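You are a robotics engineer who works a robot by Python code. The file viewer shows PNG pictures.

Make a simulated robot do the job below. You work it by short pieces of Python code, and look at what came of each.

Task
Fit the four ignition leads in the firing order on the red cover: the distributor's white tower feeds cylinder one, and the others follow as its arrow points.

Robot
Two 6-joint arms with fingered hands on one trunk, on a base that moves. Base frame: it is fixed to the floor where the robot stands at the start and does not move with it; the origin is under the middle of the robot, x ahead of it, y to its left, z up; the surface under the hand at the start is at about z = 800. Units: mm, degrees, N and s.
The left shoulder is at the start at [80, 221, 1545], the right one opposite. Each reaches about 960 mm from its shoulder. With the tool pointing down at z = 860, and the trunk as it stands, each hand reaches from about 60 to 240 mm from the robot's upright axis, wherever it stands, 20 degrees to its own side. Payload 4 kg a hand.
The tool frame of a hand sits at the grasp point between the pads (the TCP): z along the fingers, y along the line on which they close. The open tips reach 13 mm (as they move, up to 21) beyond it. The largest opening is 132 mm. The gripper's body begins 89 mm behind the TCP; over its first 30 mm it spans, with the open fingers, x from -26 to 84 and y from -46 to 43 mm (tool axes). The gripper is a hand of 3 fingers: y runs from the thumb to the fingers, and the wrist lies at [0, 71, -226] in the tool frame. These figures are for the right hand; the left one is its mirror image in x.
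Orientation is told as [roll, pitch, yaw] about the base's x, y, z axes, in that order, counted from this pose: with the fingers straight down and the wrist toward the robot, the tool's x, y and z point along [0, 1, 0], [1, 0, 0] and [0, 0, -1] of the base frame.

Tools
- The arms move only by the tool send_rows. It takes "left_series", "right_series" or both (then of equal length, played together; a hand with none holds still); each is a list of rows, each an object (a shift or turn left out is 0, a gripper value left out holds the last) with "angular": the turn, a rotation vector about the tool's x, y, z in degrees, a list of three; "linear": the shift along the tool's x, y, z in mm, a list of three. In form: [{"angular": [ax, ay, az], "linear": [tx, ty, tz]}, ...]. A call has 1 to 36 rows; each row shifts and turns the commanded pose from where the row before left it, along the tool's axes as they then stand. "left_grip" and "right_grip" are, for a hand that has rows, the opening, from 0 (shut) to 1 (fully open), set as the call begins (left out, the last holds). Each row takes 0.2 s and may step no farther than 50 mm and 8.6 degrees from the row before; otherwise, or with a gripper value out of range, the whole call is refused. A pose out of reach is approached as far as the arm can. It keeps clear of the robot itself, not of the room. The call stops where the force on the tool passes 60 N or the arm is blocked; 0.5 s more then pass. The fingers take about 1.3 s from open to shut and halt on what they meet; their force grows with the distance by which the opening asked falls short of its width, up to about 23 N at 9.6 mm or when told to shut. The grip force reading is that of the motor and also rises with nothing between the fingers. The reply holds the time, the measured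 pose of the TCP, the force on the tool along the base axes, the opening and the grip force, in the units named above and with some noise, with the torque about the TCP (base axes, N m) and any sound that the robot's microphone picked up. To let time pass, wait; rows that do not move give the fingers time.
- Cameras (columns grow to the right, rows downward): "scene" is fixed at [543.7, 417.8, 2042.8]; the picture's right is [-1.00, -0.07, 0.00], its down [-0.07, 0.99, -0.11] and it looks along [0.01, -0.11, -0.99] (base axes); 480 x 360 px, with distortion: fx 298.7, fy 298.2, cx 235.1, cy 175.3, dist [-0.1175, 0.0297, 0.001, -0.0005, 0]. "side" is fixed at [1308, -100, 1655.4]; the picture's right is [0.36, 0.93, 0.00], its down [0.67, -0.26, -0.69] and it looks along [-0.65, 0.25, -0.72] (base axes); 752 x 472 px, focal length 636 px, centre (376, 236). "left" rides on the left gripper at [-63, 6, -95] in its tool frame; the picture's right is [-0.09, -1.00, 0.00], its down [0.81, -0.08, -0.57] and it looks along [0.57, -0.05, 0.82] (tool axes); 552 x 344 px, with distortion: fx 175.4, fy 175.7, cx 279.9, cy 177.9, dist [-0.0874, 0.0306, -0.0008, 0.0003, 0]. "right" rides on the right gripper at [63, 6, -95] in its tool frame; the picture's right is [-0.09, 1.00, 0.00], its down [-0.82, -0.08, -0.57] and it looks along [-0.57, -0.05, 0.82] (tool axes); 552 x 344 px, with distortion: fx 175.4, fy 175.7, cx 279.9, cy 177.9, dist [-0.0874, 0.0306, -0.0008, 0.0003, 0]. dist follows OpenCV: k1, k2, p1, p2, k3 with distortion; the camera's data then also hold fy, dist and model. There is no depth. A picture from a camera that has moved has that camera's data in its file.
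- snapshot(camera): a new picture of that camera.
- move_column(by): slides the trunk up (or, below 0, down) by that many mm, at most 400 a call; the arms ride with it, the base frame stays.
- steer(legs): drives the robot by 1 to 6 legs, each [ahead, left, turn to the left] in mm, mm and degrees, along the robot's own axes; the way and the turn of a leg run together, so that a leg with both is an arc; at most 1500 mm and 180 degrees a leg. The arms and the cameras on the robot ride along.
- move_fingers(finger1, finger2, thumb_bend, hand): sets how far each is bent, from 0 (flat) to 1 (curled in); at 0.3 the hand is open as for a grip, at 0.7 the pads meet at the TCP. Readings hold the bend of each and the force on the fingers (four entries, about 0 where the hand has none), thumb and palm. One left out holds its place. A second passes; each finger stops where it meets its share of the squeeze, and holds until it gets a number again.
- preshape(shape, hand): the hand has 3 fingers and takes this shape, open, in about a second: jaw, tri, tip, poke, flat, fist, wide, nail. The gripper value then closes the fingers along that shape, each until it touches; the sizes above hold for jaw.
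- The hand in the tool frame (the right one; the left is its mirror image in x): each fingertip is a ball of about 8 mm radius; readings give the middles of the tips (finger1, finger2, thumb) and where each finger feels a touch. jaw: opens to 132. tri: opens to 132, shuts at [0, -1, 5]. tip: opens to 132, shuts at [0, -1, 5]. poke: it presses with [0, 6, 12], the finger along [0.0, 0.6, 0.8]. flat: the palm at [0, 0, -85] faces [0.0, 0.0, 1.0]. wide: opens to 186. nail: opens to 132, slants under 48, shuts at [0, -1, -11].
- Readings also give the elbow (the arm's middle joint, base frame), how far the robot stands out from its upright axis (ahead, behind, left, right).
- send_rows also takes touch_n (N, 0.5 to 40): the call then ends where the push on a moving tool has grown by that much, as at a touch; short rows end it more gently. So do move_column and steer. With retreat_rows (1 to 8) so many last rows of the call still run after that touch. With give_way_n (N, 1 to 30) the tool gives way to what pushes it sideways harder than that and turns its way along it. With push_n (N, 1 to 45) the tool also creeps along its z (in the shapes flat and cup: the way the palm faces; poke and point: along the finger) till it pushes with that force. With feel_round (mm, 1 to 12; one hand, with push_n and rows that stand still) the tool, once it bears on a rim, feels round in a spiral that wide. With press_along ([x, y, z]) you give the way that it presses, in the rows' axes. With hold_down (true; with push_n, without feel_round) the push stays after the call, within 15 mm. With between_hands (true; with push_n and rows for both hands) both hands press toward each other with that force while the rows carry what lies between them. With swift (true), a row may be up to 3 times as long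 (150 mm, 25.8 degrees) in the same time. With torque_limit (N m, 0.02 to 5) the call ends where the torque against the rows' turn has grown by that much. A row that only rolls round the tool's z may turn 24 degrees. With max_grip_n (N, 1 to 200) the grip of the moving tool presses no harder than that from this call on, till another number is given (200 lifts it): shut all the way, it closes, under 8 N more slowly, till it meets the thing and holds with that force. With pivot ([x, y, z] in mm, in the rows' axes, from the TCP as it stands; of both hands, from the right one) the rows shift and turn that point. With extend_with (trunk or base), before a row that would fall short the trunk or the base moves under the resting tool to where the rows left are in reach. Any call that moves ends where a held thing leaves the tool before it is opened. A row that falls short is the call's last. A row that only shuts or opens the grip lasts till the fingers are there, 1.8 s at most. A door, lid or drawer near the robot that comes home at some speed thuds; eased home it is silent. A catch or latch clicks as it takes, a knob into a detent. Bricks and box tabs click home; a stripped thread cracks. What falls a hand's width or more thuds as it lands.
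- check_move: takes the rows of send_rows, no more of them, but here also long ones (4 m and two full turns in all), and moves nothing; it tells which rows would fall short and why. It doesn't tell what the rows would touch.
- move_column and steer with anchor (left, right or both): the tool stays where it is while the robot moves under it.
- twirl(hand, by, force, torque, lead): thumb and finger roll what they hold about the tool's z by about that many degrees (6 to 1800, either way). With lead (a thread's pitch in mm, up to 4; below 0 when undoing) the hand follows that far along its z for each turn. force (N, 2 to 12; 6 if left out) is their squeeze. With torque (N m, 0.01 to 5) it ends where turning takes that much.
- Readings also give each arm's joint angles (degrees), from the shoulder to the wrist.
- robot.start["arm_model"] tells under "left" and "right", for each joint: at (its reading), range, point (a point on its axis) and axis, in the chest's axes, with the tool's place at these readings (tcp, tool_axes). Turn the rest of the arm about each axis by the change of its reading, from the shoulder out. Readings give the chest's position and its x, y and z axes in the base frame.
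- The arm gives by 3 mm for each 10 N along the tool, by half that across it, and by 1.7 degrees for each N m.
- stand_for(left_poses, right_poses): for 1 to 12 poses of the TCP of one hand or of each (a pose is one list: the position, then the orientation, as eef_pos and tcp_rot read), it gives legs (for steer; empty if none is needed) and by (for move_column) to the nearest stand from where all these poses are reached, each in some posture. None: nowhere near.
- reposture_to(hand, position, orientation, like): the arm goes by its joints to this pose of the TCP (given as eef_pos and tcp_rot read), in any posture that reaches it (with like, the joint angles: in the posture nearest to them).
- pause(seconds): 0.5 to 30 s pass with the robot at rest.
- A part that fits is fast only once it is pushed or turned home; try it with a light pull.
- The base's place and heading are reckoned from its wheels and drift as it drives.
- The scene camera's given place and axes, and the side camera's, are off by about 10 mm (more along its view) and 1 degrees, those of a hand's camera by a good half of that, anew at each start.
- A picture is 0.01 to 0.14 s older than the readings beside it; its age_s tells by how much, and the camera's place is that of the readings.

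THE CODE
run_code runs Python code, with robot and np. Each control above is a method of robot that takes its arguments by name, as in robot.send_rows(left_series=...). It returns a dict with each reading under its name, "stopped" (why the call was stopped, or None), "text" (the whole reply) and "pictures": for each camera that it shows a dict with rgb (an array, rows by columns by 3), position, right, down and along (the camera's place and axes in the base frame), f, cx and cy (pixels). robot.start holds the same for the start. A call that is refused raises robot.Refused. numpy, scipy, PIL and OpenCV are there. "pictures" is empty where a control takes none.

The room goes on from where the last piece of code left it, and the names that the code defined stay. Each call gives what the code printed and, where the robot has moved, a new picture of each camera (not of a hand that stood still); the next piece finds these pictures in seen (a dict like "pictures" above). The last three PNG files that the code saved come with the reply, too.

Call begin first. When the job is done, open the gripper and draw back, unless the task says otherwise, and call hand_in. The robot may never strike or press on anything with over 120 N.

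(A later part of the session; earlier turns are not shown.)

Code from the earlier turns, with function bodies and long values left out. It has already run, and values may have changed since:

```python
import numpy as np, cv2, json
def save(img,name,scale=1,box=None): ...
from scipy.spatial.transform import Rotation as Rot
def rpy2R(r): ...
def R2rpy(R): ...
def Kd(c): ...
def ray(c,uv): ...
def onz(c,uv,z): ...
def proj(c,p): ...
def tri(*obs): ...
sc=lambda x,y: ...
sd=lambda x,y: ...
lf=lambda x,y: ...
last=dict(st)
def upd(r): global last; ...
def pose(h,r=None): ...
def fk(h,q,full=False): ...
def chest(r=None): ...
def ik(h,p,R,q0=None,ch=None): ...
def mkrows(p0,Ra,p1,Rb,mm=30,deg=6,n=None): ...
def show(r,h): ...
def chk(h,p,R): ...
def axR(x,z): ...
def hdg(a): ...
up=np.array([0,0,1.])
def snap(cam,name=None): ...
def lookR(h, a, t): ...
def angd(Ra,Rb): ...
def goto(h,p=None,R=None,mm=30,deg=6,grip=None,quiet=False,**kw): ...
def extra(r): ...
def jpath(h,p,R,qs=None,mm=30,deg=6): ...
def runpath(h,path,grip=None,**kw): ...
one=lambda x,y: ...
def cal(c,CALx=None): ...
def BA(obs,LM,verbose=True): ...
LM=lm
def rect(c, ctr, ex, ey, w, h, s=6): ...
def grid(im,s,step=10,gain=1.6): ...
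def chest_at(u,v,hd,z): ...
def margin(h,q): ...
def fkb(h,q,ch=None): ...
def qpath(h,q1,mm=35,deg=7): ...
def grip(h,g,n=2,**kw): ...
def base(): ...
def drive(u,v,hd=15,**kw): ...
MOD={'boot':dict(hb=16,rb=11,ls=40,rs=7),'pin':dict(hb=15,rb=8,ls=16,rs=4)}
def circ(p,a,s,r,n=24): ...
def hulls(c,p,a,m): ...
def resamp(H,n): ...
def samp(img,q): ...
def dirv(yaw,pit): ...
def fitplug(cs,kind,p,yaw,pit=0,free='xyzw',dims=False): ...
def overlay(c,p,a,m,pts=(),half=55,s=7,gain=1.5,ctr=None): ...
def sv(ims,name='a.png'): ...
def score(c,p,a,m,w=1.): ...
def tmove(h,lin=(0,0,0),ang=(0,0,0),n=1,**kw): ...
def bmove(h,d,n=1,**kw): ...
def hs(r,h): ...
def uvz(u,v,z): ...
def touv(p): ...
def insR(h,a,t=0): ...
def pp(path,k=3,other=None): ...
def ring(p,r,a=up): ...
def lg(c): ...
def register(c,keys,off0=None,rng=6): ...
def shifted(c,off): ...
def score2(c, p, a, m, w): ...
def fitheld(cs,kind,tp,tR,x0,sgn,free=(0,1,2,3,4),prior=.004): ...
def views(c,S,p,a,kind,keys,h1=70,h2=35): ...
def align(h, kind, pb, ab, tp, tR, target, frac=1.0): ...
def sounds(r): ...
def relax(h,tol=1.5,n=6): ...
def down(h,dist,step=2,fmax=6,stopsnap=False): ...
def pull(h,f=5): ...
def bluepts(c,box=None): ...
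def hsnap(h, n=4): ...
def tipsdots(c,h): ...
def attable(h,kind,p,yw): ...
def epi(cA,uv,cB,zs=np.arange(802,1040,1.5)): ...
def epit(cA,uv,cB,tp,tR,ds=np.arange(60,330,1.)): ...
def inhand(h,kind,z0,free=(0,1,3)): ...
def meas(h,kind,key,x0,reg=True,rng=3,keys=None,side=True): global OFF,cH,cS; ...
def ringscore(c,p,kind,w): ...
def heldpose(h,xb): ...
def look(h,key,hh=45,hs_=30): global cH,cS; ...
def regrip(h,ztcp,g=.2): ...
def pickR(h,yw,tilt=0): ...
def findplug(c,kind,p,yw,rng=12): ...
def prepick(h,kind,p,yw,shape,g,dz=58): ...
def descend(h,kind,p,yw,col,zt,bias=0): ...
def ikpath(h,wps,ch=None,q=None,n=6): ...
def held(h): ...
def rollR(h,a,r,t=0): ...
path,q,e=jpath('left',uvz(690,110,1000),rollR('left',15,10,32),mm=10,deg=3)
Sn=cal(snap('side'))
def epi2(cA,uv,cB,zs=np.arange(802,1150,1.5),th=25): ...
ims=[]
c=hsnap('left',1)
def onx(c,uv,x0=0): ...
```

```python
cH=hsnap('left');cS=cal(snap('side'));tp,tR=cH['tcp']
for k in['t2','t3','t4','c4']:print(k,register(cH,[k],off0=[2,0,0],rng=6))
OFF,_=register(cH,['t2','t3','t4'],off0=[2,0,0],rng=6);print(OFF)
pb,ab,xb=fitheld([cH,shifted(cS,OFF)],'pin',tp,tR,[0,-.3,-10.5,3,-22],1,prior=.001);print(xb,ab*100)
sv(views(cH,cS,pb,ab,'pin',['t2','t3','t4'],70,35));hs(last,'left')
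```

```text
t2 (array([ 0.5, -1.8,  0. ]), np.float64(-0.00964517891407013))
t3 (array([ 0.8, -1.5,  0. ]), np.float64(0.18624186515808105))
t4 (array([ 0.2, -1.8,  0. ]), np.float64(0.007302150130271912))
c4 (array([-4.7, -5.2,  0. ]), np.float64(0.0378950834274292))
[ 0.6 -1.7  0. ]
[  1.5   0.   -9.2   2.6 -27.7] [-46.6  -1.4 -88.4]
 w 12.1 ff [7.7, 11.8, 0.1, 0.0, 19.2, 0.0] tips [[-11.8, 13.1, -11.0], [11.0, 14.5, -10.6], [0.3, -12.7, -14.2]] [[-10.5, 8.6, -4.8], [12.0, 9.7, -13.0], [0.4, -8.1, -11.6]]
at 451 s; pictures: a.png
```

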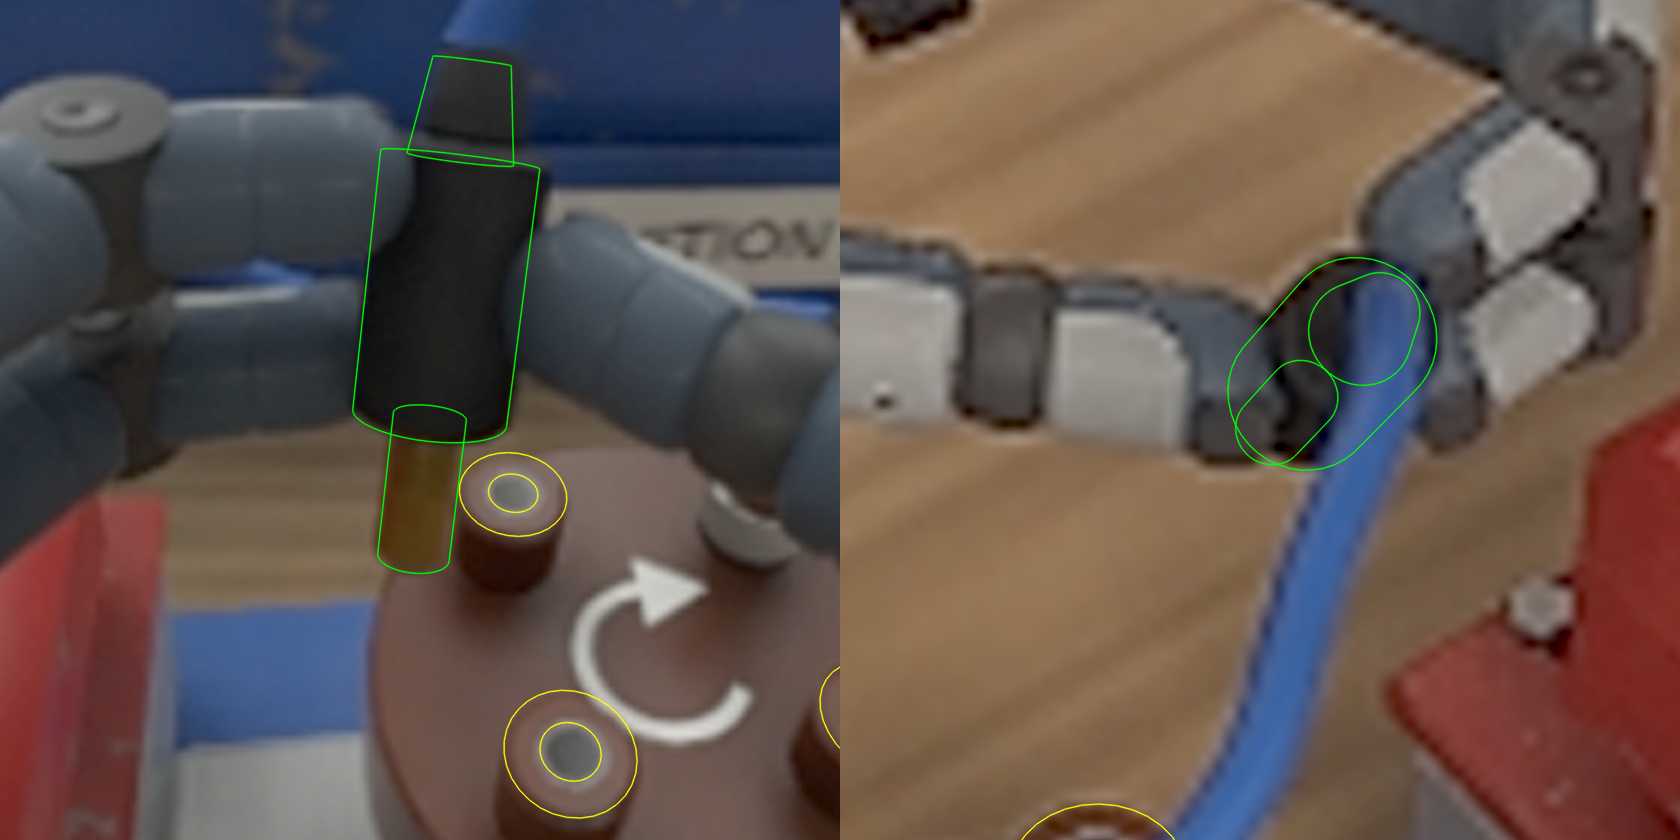

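```python
Ss=shifted(cS,OFF)
for uv in[(283,138),(293,120),(308,106),(330,102),(350,110),(370,133),(390,165),(408,203),(440,265),(470,300),(505,338)]:print(uv,epi2(cH,uv,Ss,th=70))
save(cH['rgb'],'a.png',3)
print(touv(pose('right')[0]),last['chest position'])
```

```text
(283, 138) [([1007.0, -131.0, 984.0], 70), ([953.0, -120.0, 1006.0], 96), ([856.0, -100.0, 1046.0], 74)]
(293, 120) [([960.0, -131.0, 1027.0], 91), ([862.0, -106.0, 1057.0], 81)]
(308, 106) [([870.0, -118.0, 1064.0], 80)]
(330, 102) [([1026.0, -204.0, 1039.0], 75), ([954.0, -171.0, 1052.0], 72), ([890.0, -142.0, 1064.0], 99)]
(350, 110) [([1016.0, -237.0, 1032.0], 81), ([1003.0, -229.0, 1034.0], 80), ([929.0, -185.0, 1051.0], 100), ([902.0, -169.0, 1057.0], 97)]
(370, 133) [([970.0, -252.0, 1012.0], 72), ([899.0, -196.0, 1038.0], 99)]
(390, 165) [([893.0, -232.0, 1004.0], 102)]
(408, 203) [([878.0, -273.0, 958.0], 86)]
(440, 265) [([824.0, -317.0, 896.0], 90)]
(470, 300) [([793.0, -356.0, 862.0], 88)]
(505, 338) [([763.0, -374.0, 844.0], 92)]
[ 683.5 -411.3 1199. ] [208.9, -16.1, 1577.5]
at 451 s; pictures: a.png
```

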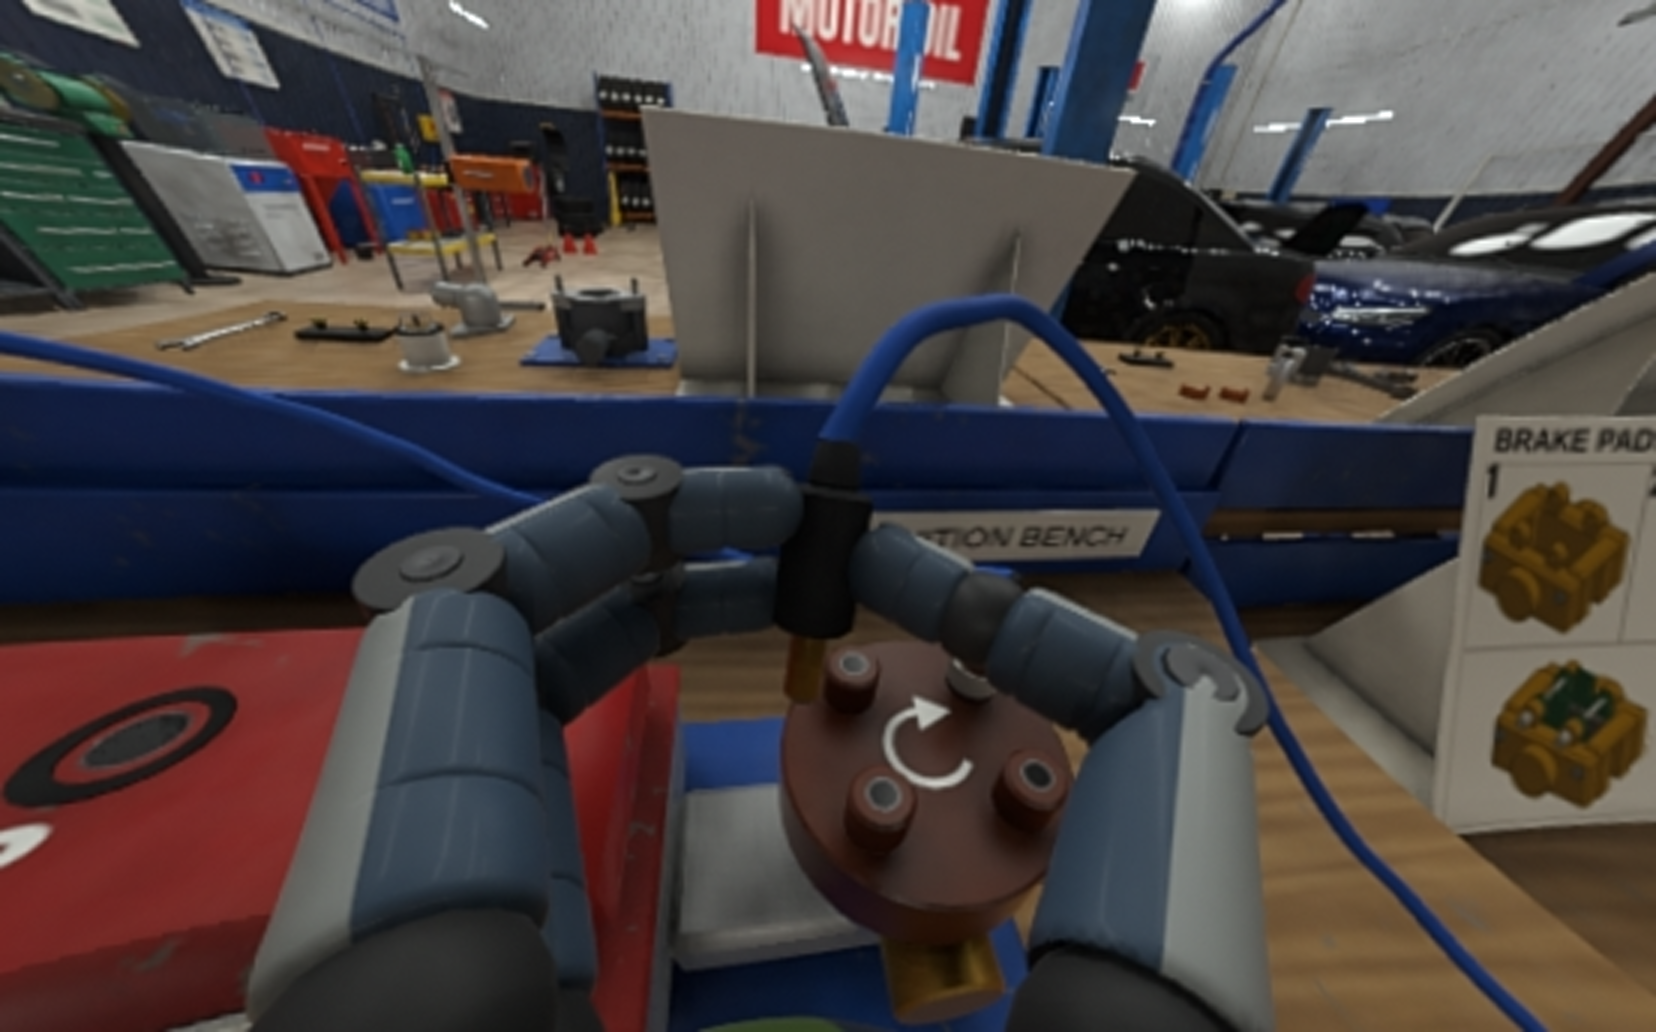

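```python
def tiptool(xb,kind,sg):
    a=np.array([sg,np.tan(np.radians(xb[3])),np.tan(np.radians(xb[4]))]);a/=np.linalg.norm(a)
    return xb[:3]+a*(MOD[kind]['hb']+MOD[kind]['ls'])
tt=tiptool(xb,'pin',1);print(tt)
Rt=insR('left',2,-12)@Rot.from_euler('z',-2,degrees=True).as_matrix()
tg=LM['t2']+OFF+[0,0,9]-Rt@tt
ikpath('left',[pose('left'),(tg+[0,0,20],Rt),(tg+[0,0,-25],Rt)])
ikpath('left',[(tg+[0,0,20],Rt),(tg+[0,0,-25],Rt)],(chest()[0]+[0,0,-130],chest()[1]))
```

```text
[ 27.8   1.2 -23. ]
[ 893.3 -119.6 1002.2] [-19.   30.1   0.   12.1 142.1 -61.8 -69.9] margin -2 err 37.6 dq 18
[ 893.3 -119.6  957.2] [-19.1  28.6   0.   12.1 141.8 -60.  -69.4] margin -2 err 67.8 dq 0
[ 893.3 -119.6  957.2] [-18.7  20.3   0.   40.1 135.6 -51.7 -58. ] margin 26 err 0.0 dq 8
at 451 s; pictures: none, as the robot has not moved
```

```python
r=upd(robot.move_column(by=-160,anchor='left'));show(r,'left');hs(r,'left');print(touv(pose('right')[0]))
assert held('left')
r=goto('left',tg+[0,0,22],Rt,mm=12,deg=3);assert not r['miss']
r=goto('left',tg+[0,0,2],Rt,mm=4,touch_n=2.5)
cH=hsnap('left',2);cS=cal(snap('side'));tp,tR=cH['tcp'];hs(last,'left')
pb,ab,xb=fitheld([cH],'pin',tp,tR,xb,1,prior=.002);print(xb,ab*100,'tip',pb+ab*29.7-LM['t2']-OFF)
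sv(views(cH,cS,pb,ab,'pin',['t2','t3','t4'],70,35))
```

```text
left pos [ 841.8  127.9 1025.2] rot [-90.    0.1  96.1] F [-0.6  0.4 -0.1] w 12.0 ff 23.1 q [-20.7   0.    0.   93.   84.6 -27.2   6.3] stop None
 w 12.0 ff [7.8, 11.3, 0.0, 0.1, 18.9, 0.0] tips [[-11.8, 13.1, -11.0], [11.6, 13.6, -11.8], [-0.1, -13.7, -12.8]] [[-10.1, 7.4, -5.4], [11.5, 9.3, -13.1], [-0.3, -8.1, -11.9]]
[ 683.4 -411.1 1041. ]
left pos [ 893.5  115.8 1004.9] rot [-102.     2.    91.6] F [-0.4  0.2 -1.3] w 12.0 ff 23.4 q [-19.3  11.8   0.   66.7 122.4 -39.9 -39. ] stop None
left pos [895.1 116.2 981.9] rot [-102.     2.    91.6] F [-0.6  0.2 -0.1] w 12.1 ff 23.0 q [-19.   13.5   0.   60.3 126.5 -42.7 -44.5] stop None
 w 12.1 ff [8.8, 10.9, 0.0, 0.0, 19.6, 0.0] tips [[-12.4, 12.6, -11.9], [12.1, 12.8, -12.5], [-0.1, -13.7, -12.8]] [[-11.2, 8.1, -5.7], [10.7, 8.2, -13.0], [-0.5, -7.9, -12.9]]
[  1.8  -1.1  -8.9   2.8 -28.7] [-28.7   0.2 -95.8] tip [ 0.2 -0.2  9.2]
at 457 s; pictures: scene, right, left, side, a.png
```

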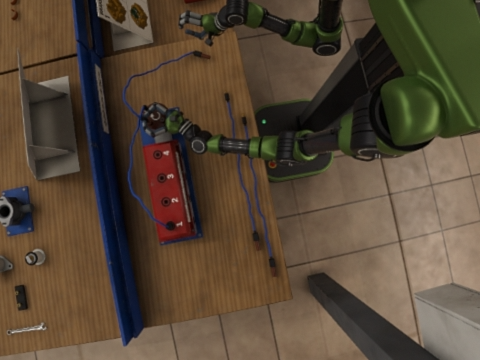

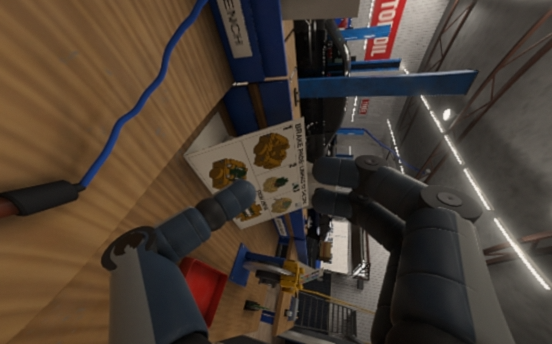

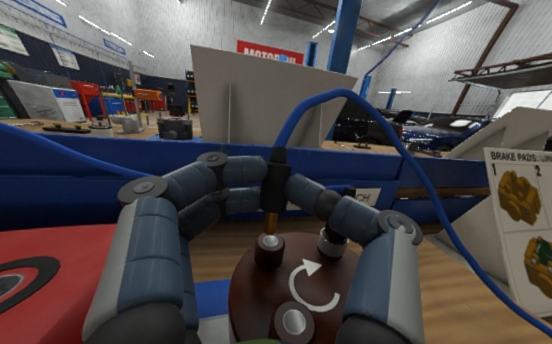

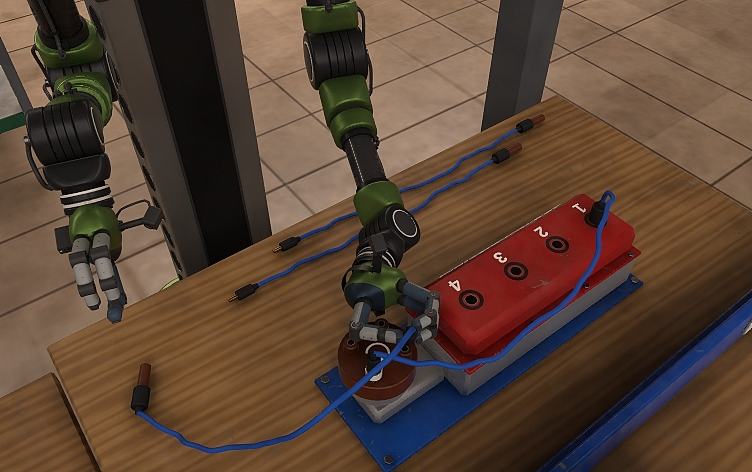

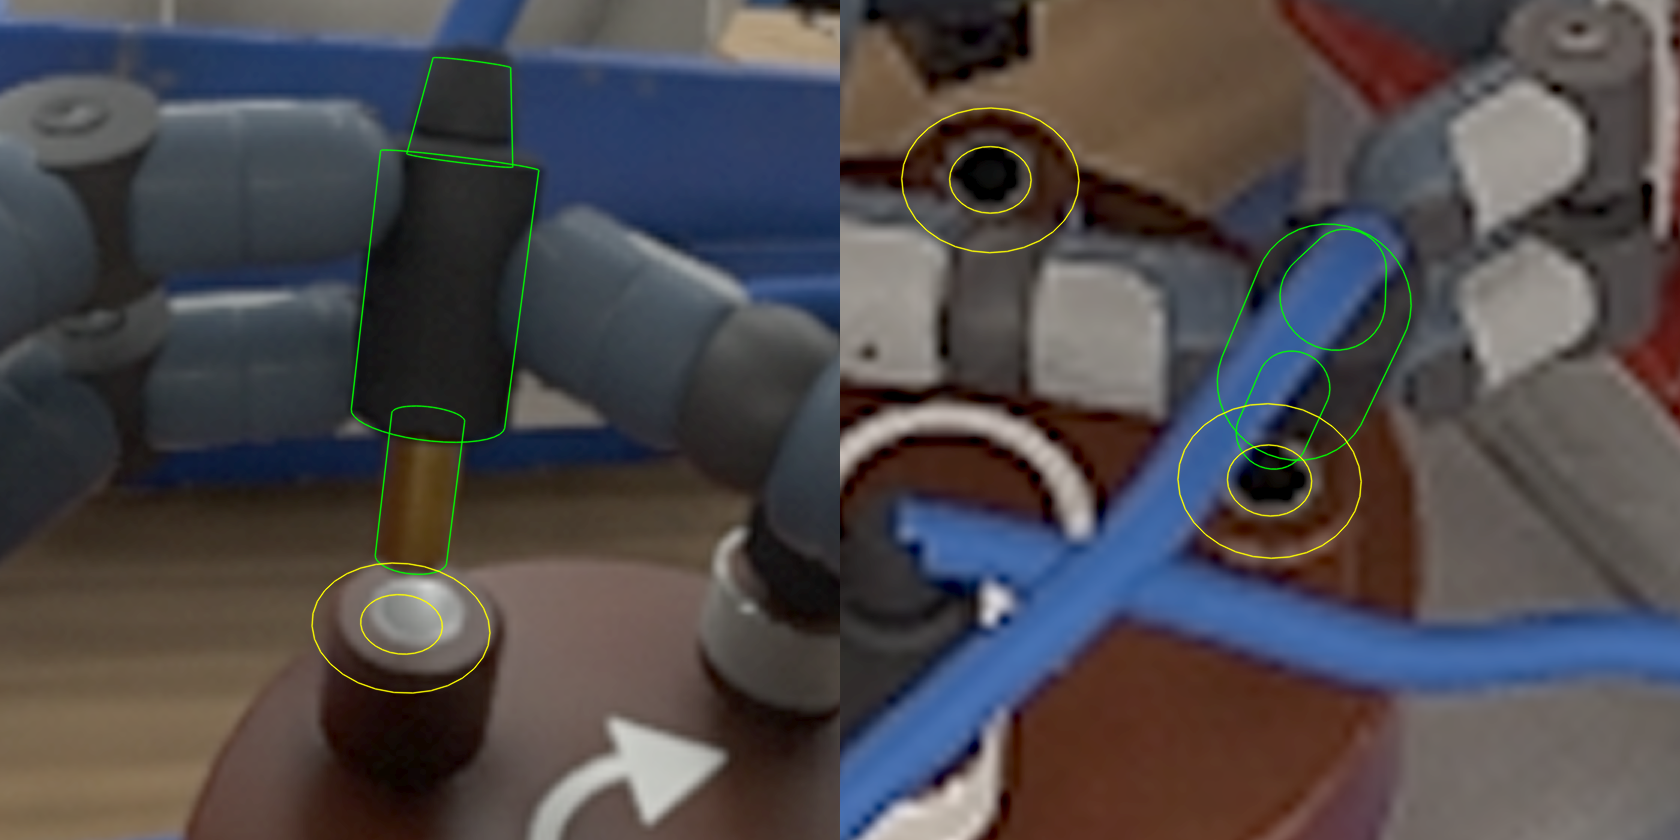

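```python
for k in['t2','t4']:print(k,register(cH,[k],rng=3))
OFF,_=register(cH,['t2'],rng=3)
d=LM['t2']+OFF-(pb+ab*29.7);d[2]=0;d+=hdg(2)*.3;print(d)
r=bmove('left',d)
r=bmove('left',[0,0,-13],n=11,touch_n=2.5);show(r,'left');hs(r,'left')
look('left','t2',42)
```

```text
t2 (array([ 3.1, -3.4,  0. ]), np.float64(-0.14647477865219116))
t4 (array([ 2.4, -3.9,  0. ]), np.float64(-0.15057319402694702))
[ 2.6 -1.6  0. ]
left pos [897.1 112.4 974.3] rot [-101.9    2.    91.6] F [-0.8  0.4  1.1] w 12.0 ff 23.2 q [-19.4  14.9   0.   56.9 128.5 -43.6 -47.1] stop stopped in row 11 (left hand): the force on the tool changed by as much as was asked; the commanded pose now lies on the row's line, as far along as the tool got
 w 12.0 ff [8.8, 10.2, 0.0, 0.0, 19.0, 0.1] tips [[-12.4, 12.6, -11.9], [12.1, 12.8, -12.5], [-0.1, -13.7, -12.8]] [[-10.5, 8.0, -4.2], [10.6, 7.7, -13.6], [-0.2, -8.7, -12.4]]
tcp [896.9 112.8 973.5] above 32.337381119617135
at 460 s; pictures: scene, left, side, a.png
```

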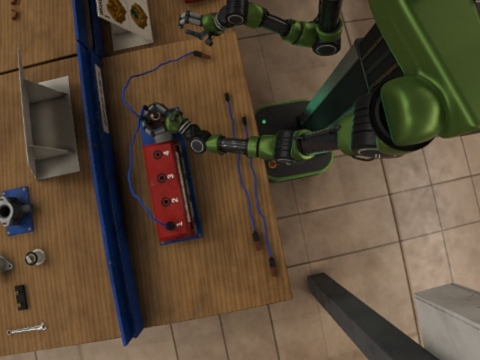

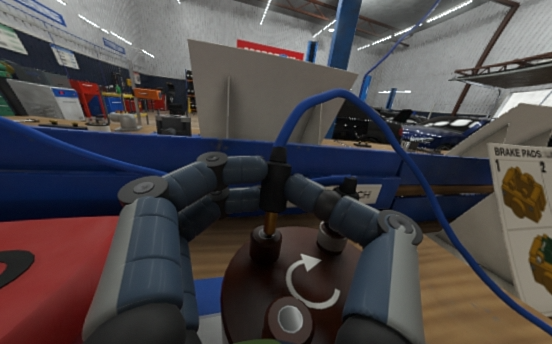

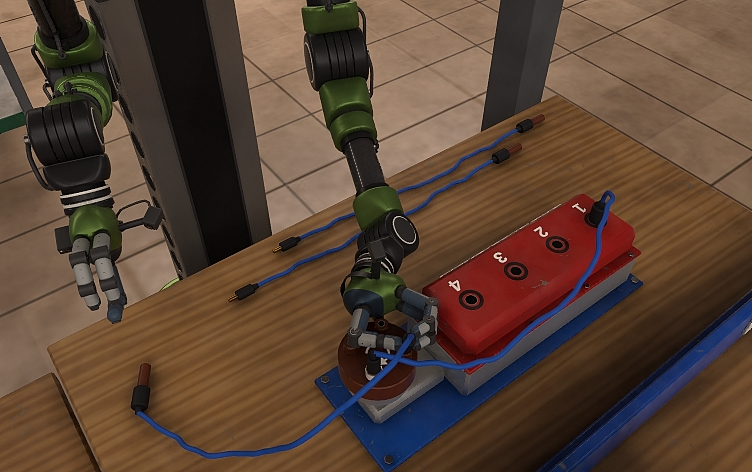

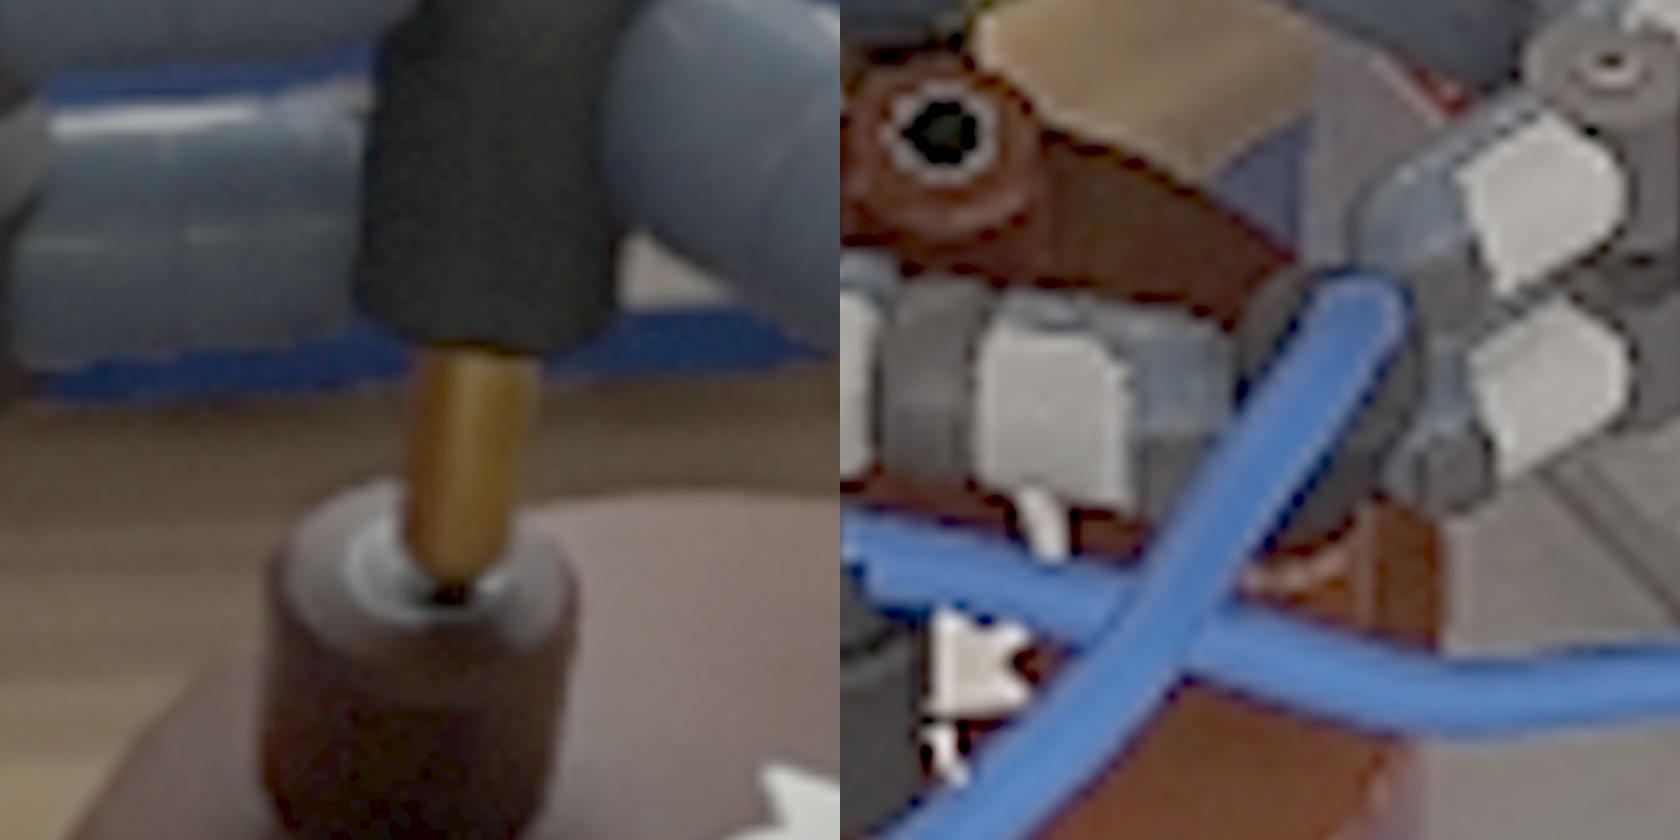

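```python
r=tmove('left',(0,1.8,0))
for i in range(3):
    r=bmove('left',-hdg(2)*.7-up*1.3,touch_n=4);print(np.array(r['left_eef_pos']),np.array(r['left_force']),r['left_wrist_torque'],r['left_finger forces'],r.get('left_touch'),sounds(r))
    if np.linalg.norm(r['left_force'])>4:break
look('left','t2',42)
```

```text
[896.2 114.8 972.5] [-0.4 -0.8  0.9] [0.02, 0.08, -0.03] [8.6, 9.6, 0.0, 0.0, 19.2, 0.0] [[-9.4, 8.4, -4.3], [10.1, 7.7, -12.2], [0.1, -7.7, -12.0]] []
[896.6 113.8 970.3] [-0.4 -0.1  0.8] [0.02, 0.0, -0.02] [8.5, 9.7, 0.0, 0.0, 18.6, 0.1] [[-11.0, 8.1, -4.6], [11.4, 8.5, -12.5], [0.0, -8.6, -11.9]] []
[896.5 114.1 970.3] [ 0.4 -0.8  1.8] [0.01, 0.04, -0.04] [8.7, 9.4, 0.0, 0.0, 18.7, 0.1] [[-10.6, 7.6, -4.4], [11.2, 8.2, -12.2], [-0.7, -7.6, -12.1]] []
tcp [895.8 115.1 970.1] above 28.874664558236873
at 463 s; pictures: scene, side, a.png
```

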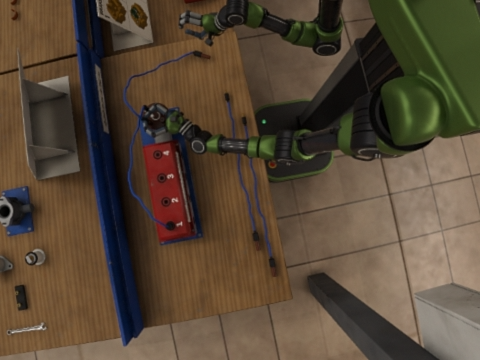

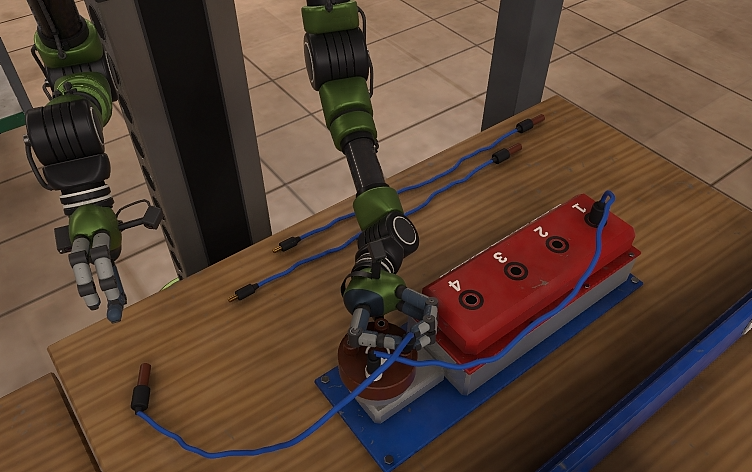

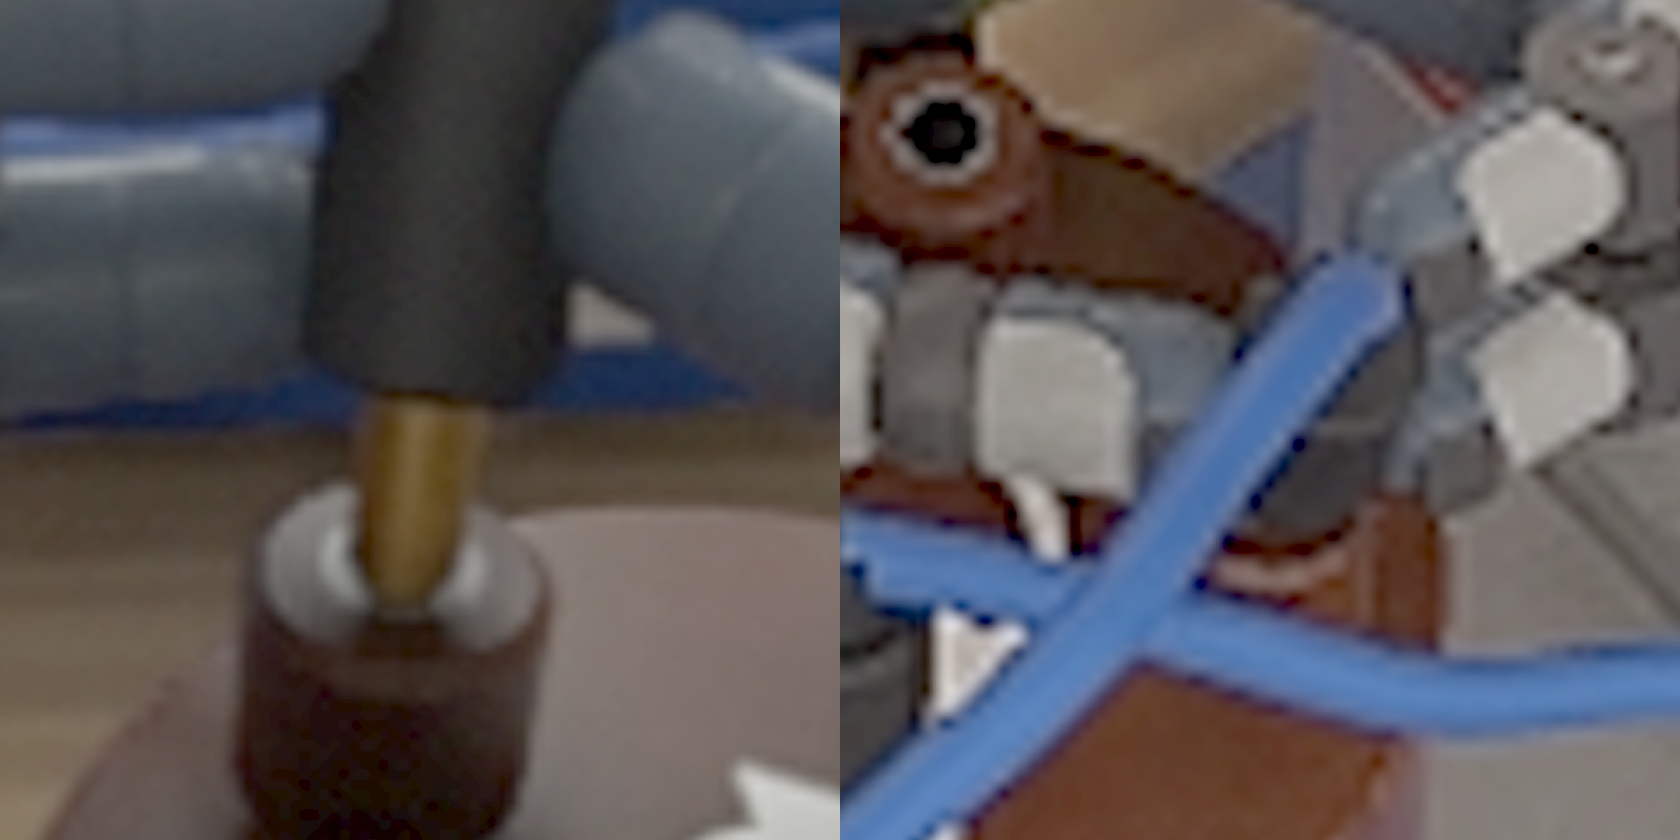

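```python
def tilt(h,xb):
    c=hsnap(h,2);tp,tR=c['tcp']
    pb,ab,xb=fitheld([c],'pin',tp,tR,xb,1 if h=='left' else -1,prior=.001)
    print('   inhand',xb,'axis',ab*100,'tip',pb+ab*29.7-LM['t2']-OFF);return xb,c,pb,ab
for i in range(3):
    r=bmove('left',-hdg(2)*1.6-up*.9,touch_n=5);print(np.array(r['left_eef_pos']),np.array(r['left_force']),r['left_finger forces'],r.get('left_touch'),sounds(r))
    if np.linalg.norm(r['left_force'])>7:break
xb,c,pb,ab=tilt('left',xb)
look('left','t2',42)
```

```text
[894.3 114.6 969.5] [ 2.1 -1.3  3.4] [8.8, 9.3, 0.0, 0.1, 18.8, 0.0] [[-11.3, 7.3, -5.3], [10.6, 8.2, -12.7], [0.3, -8.3, -11.5]] []
[893.  114.7 970.7] [ 2.  -0.2  3.5] [8.2, 9.4, 0.0, 0.0, 17.1, 0.0] [[-10.2, 6.7, -5.9], [11.2, 9.8, -12.6], [0.0, -7.6, -11.7]] []
[891.8 115.8 969. ] [ 3.6 -0.9  5.9] [8.4, 9.3, 0.1, 0.0, 17.0, 0.0] [[-10.0, 7.2, -6.3], [11.2, 8.9, -12.2], [-0.3, -8.3, -11.9]] []
   inhand [  2.5  -1.   -7.6   3.9 -30.6] axis [-31.4   1.5 -94.9] tip [-4.5  0.7 -3.8]
tcp [891.1 114.8 969.8] above 28.601031330082265
at 465 s; pictures: scene, left, side, a.png
```

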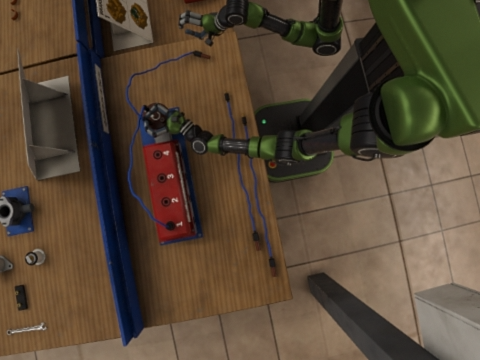

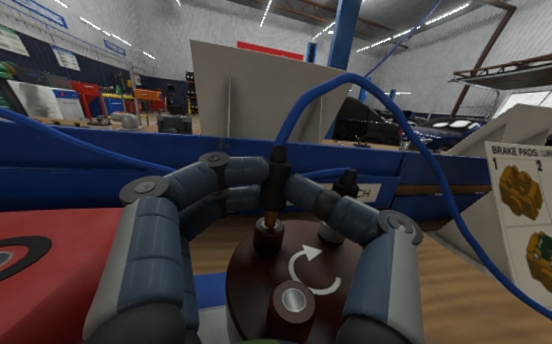

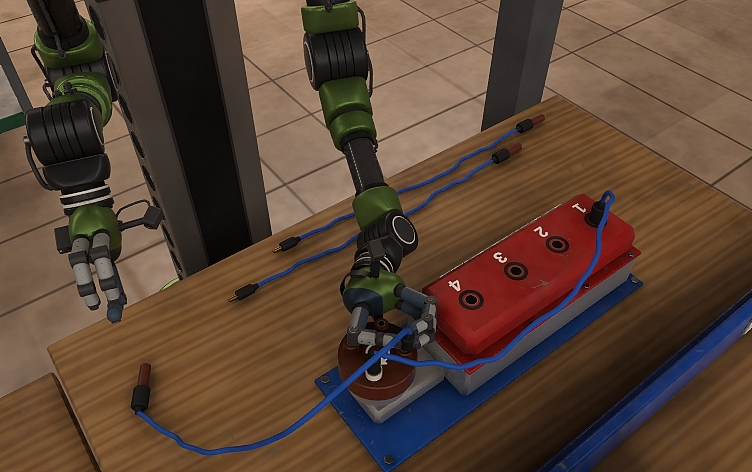

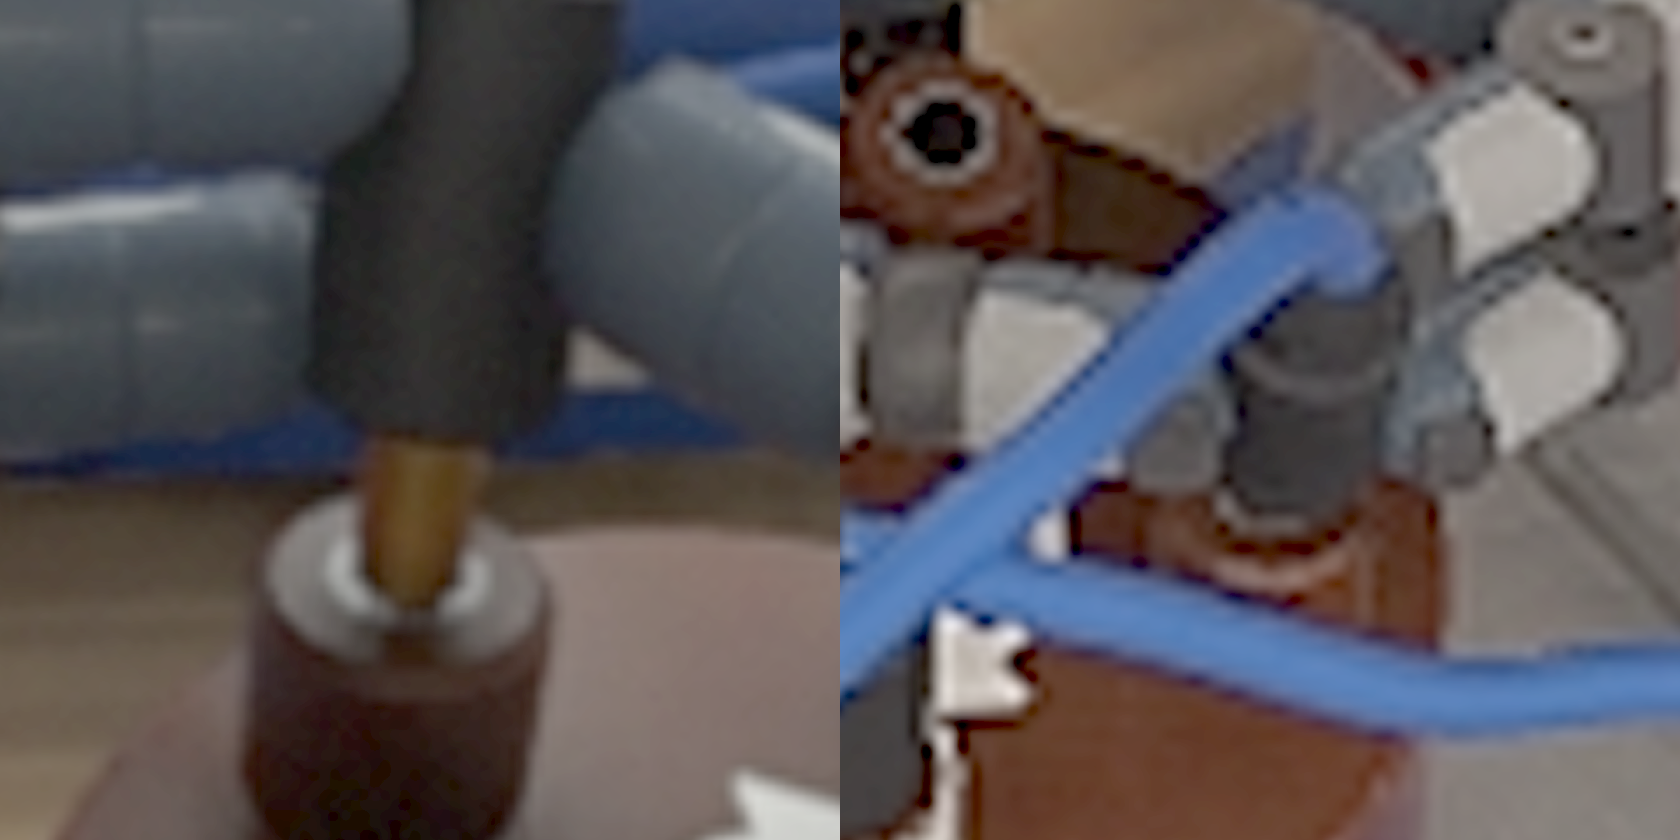

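```python
def stepF(h,d,t=6):
    r=bmove(h,d,touch_n=t);print(np.array(r[h+'_eef_pos']),np.array(r[h+'_force']),r[h+'_wrist_torque'],r[h+'_finger forces'],r.get(h+'_touch'),sounds(r));return r
for i in range(3):
    r=stepF('left',-hdg(2)*1.3-up*.8)
    if np.linalg.norm(r['left_force'])>10:break
look('left','t2',42)
```

```text
[891.2 114.8 969.6] [5.1 0.2 6.5] [0.02, -0.02, 0.02] [8.1, 9.9, 0.0, 0.0, 16.8, 0.0] [[-10.1, 5.9, -8.9], [10.6, 7.9, -10.6], [0.1, -7.9, -12.5]] []
[891.  114.5 969.3] [4.4 0.8 8.8] [0.05, -0.06, -0.03] [8.0, 10.3, 0.0, 0.0, 15.9, 0.0] [[-9.6, 5.5, -8.2], [11.4, 8.9, -11.2], [-0.5, -8.2, -11.5]] []
[890.2 114.  968.6] [ 7.4 -0.1  6.1] [0.0, -0.12, -0.02] [8.1, 10.8, 0.1, 0.0, 15.7, 0.0] [[-10.2, 5.4, -8.5], [11.4, 9.4, -10.4], [0.8, -8.0, -11.0]] []
tcp [889.3 114.5 969.3] above 28.0829446228704
at 468 s; pictures: scene, side, a.png
```

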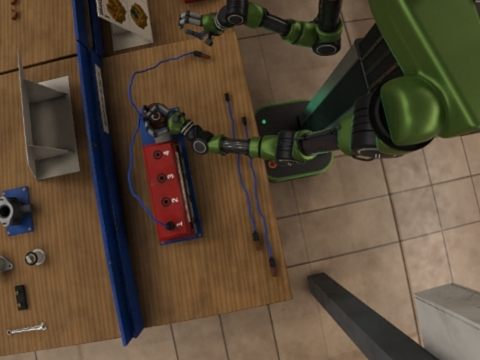

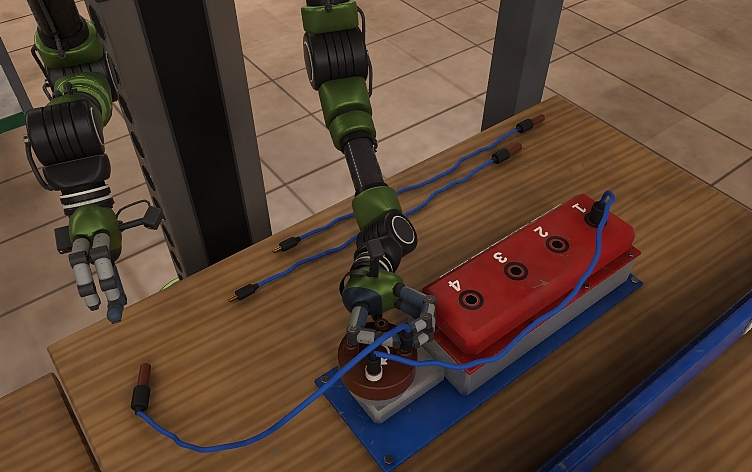

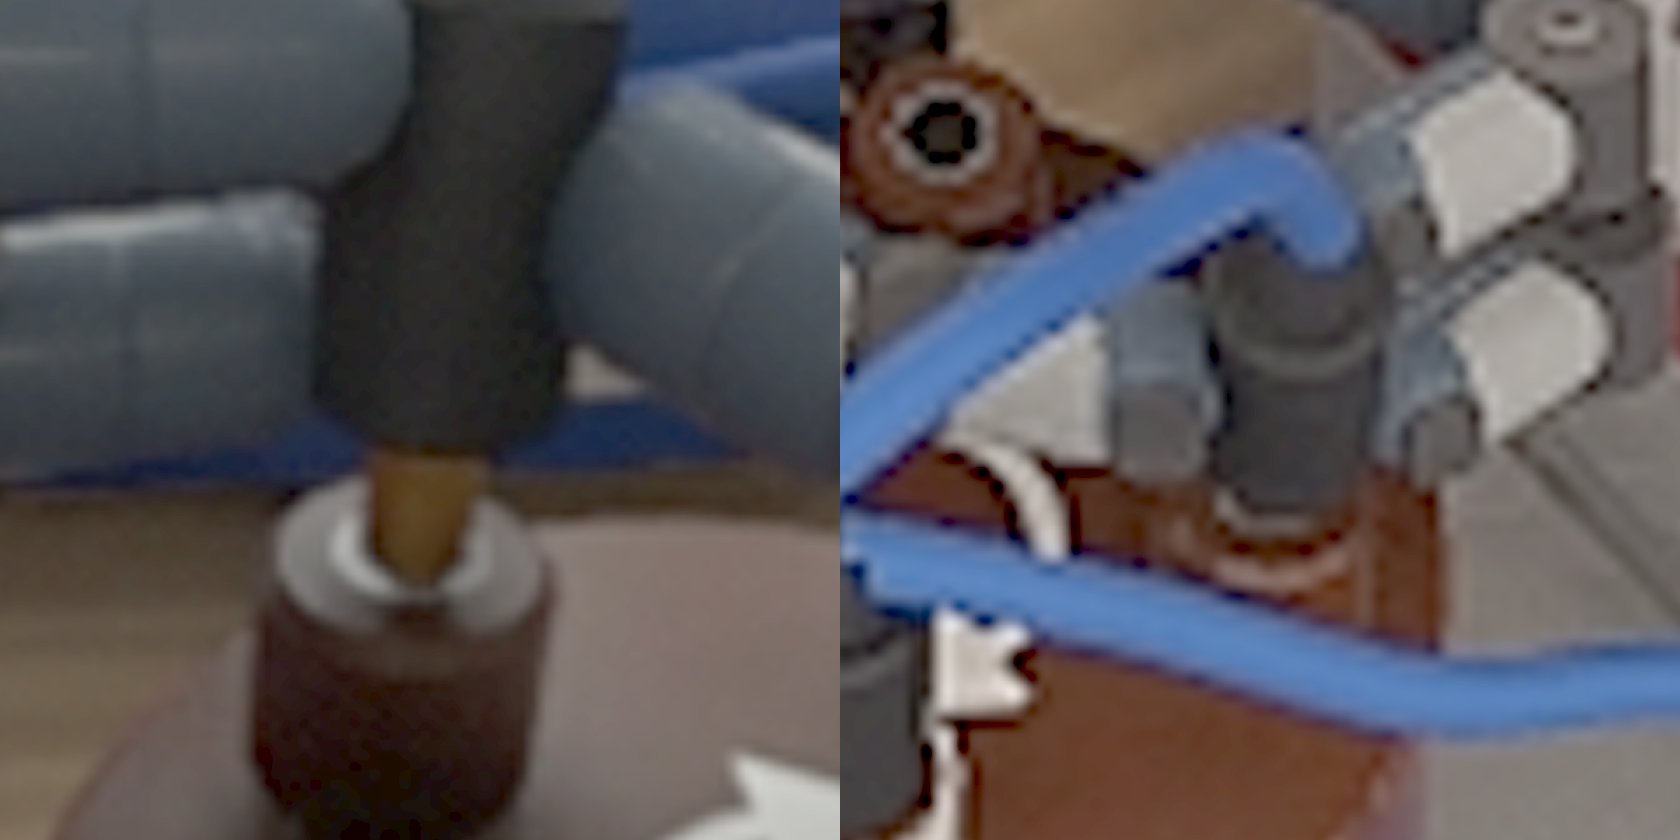

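```python
for i in range(4):
    r=stepF('left',-up*1.5+hdg(2)*(.3 if last['left_force'][0]>5 else -.3),8)
    if np.linalg.norm(r['left_force'])>13:break
look('left','t2',42)
```

```text
[890.4 113.9 968.4] [5.7 1.5 6.7] [0.06, -0.12, -0.01] [7.9, 11.1, 0.0, 0.0, 15.5, 0.0] [[-10.1, 5.9, -8.6], [10.8, 8.8, -11.7], [0.3, -8.2, -11.0]] []
[889.6 113.9 967. ] [ 5.3  1.4 11.6] [0.08, -0.07, 0.01] [7.5, 11.8, 0.1, 0.0, 14.9, 0.0] [[-10.4, 6.4, -9.3], [11.3, 8.7, -11.0], [-0.6, -8.2, -11.0]] []
[890.  114.  966.8] [ 4.5  1.3 12.6] [0.08, -0.03, -0.02] [7.4, 12.6, 0.0, 0.0, 15.4, 0.0] [[-9.5, 5.7, -9.3], [10.9, 8.6, -10.3], [-0.1, -8.9, -10.9]] []
tcp [890.2 114.3 967.1] above 25.935373656784577
at 469 s; pictures: scene, side, a.png
```

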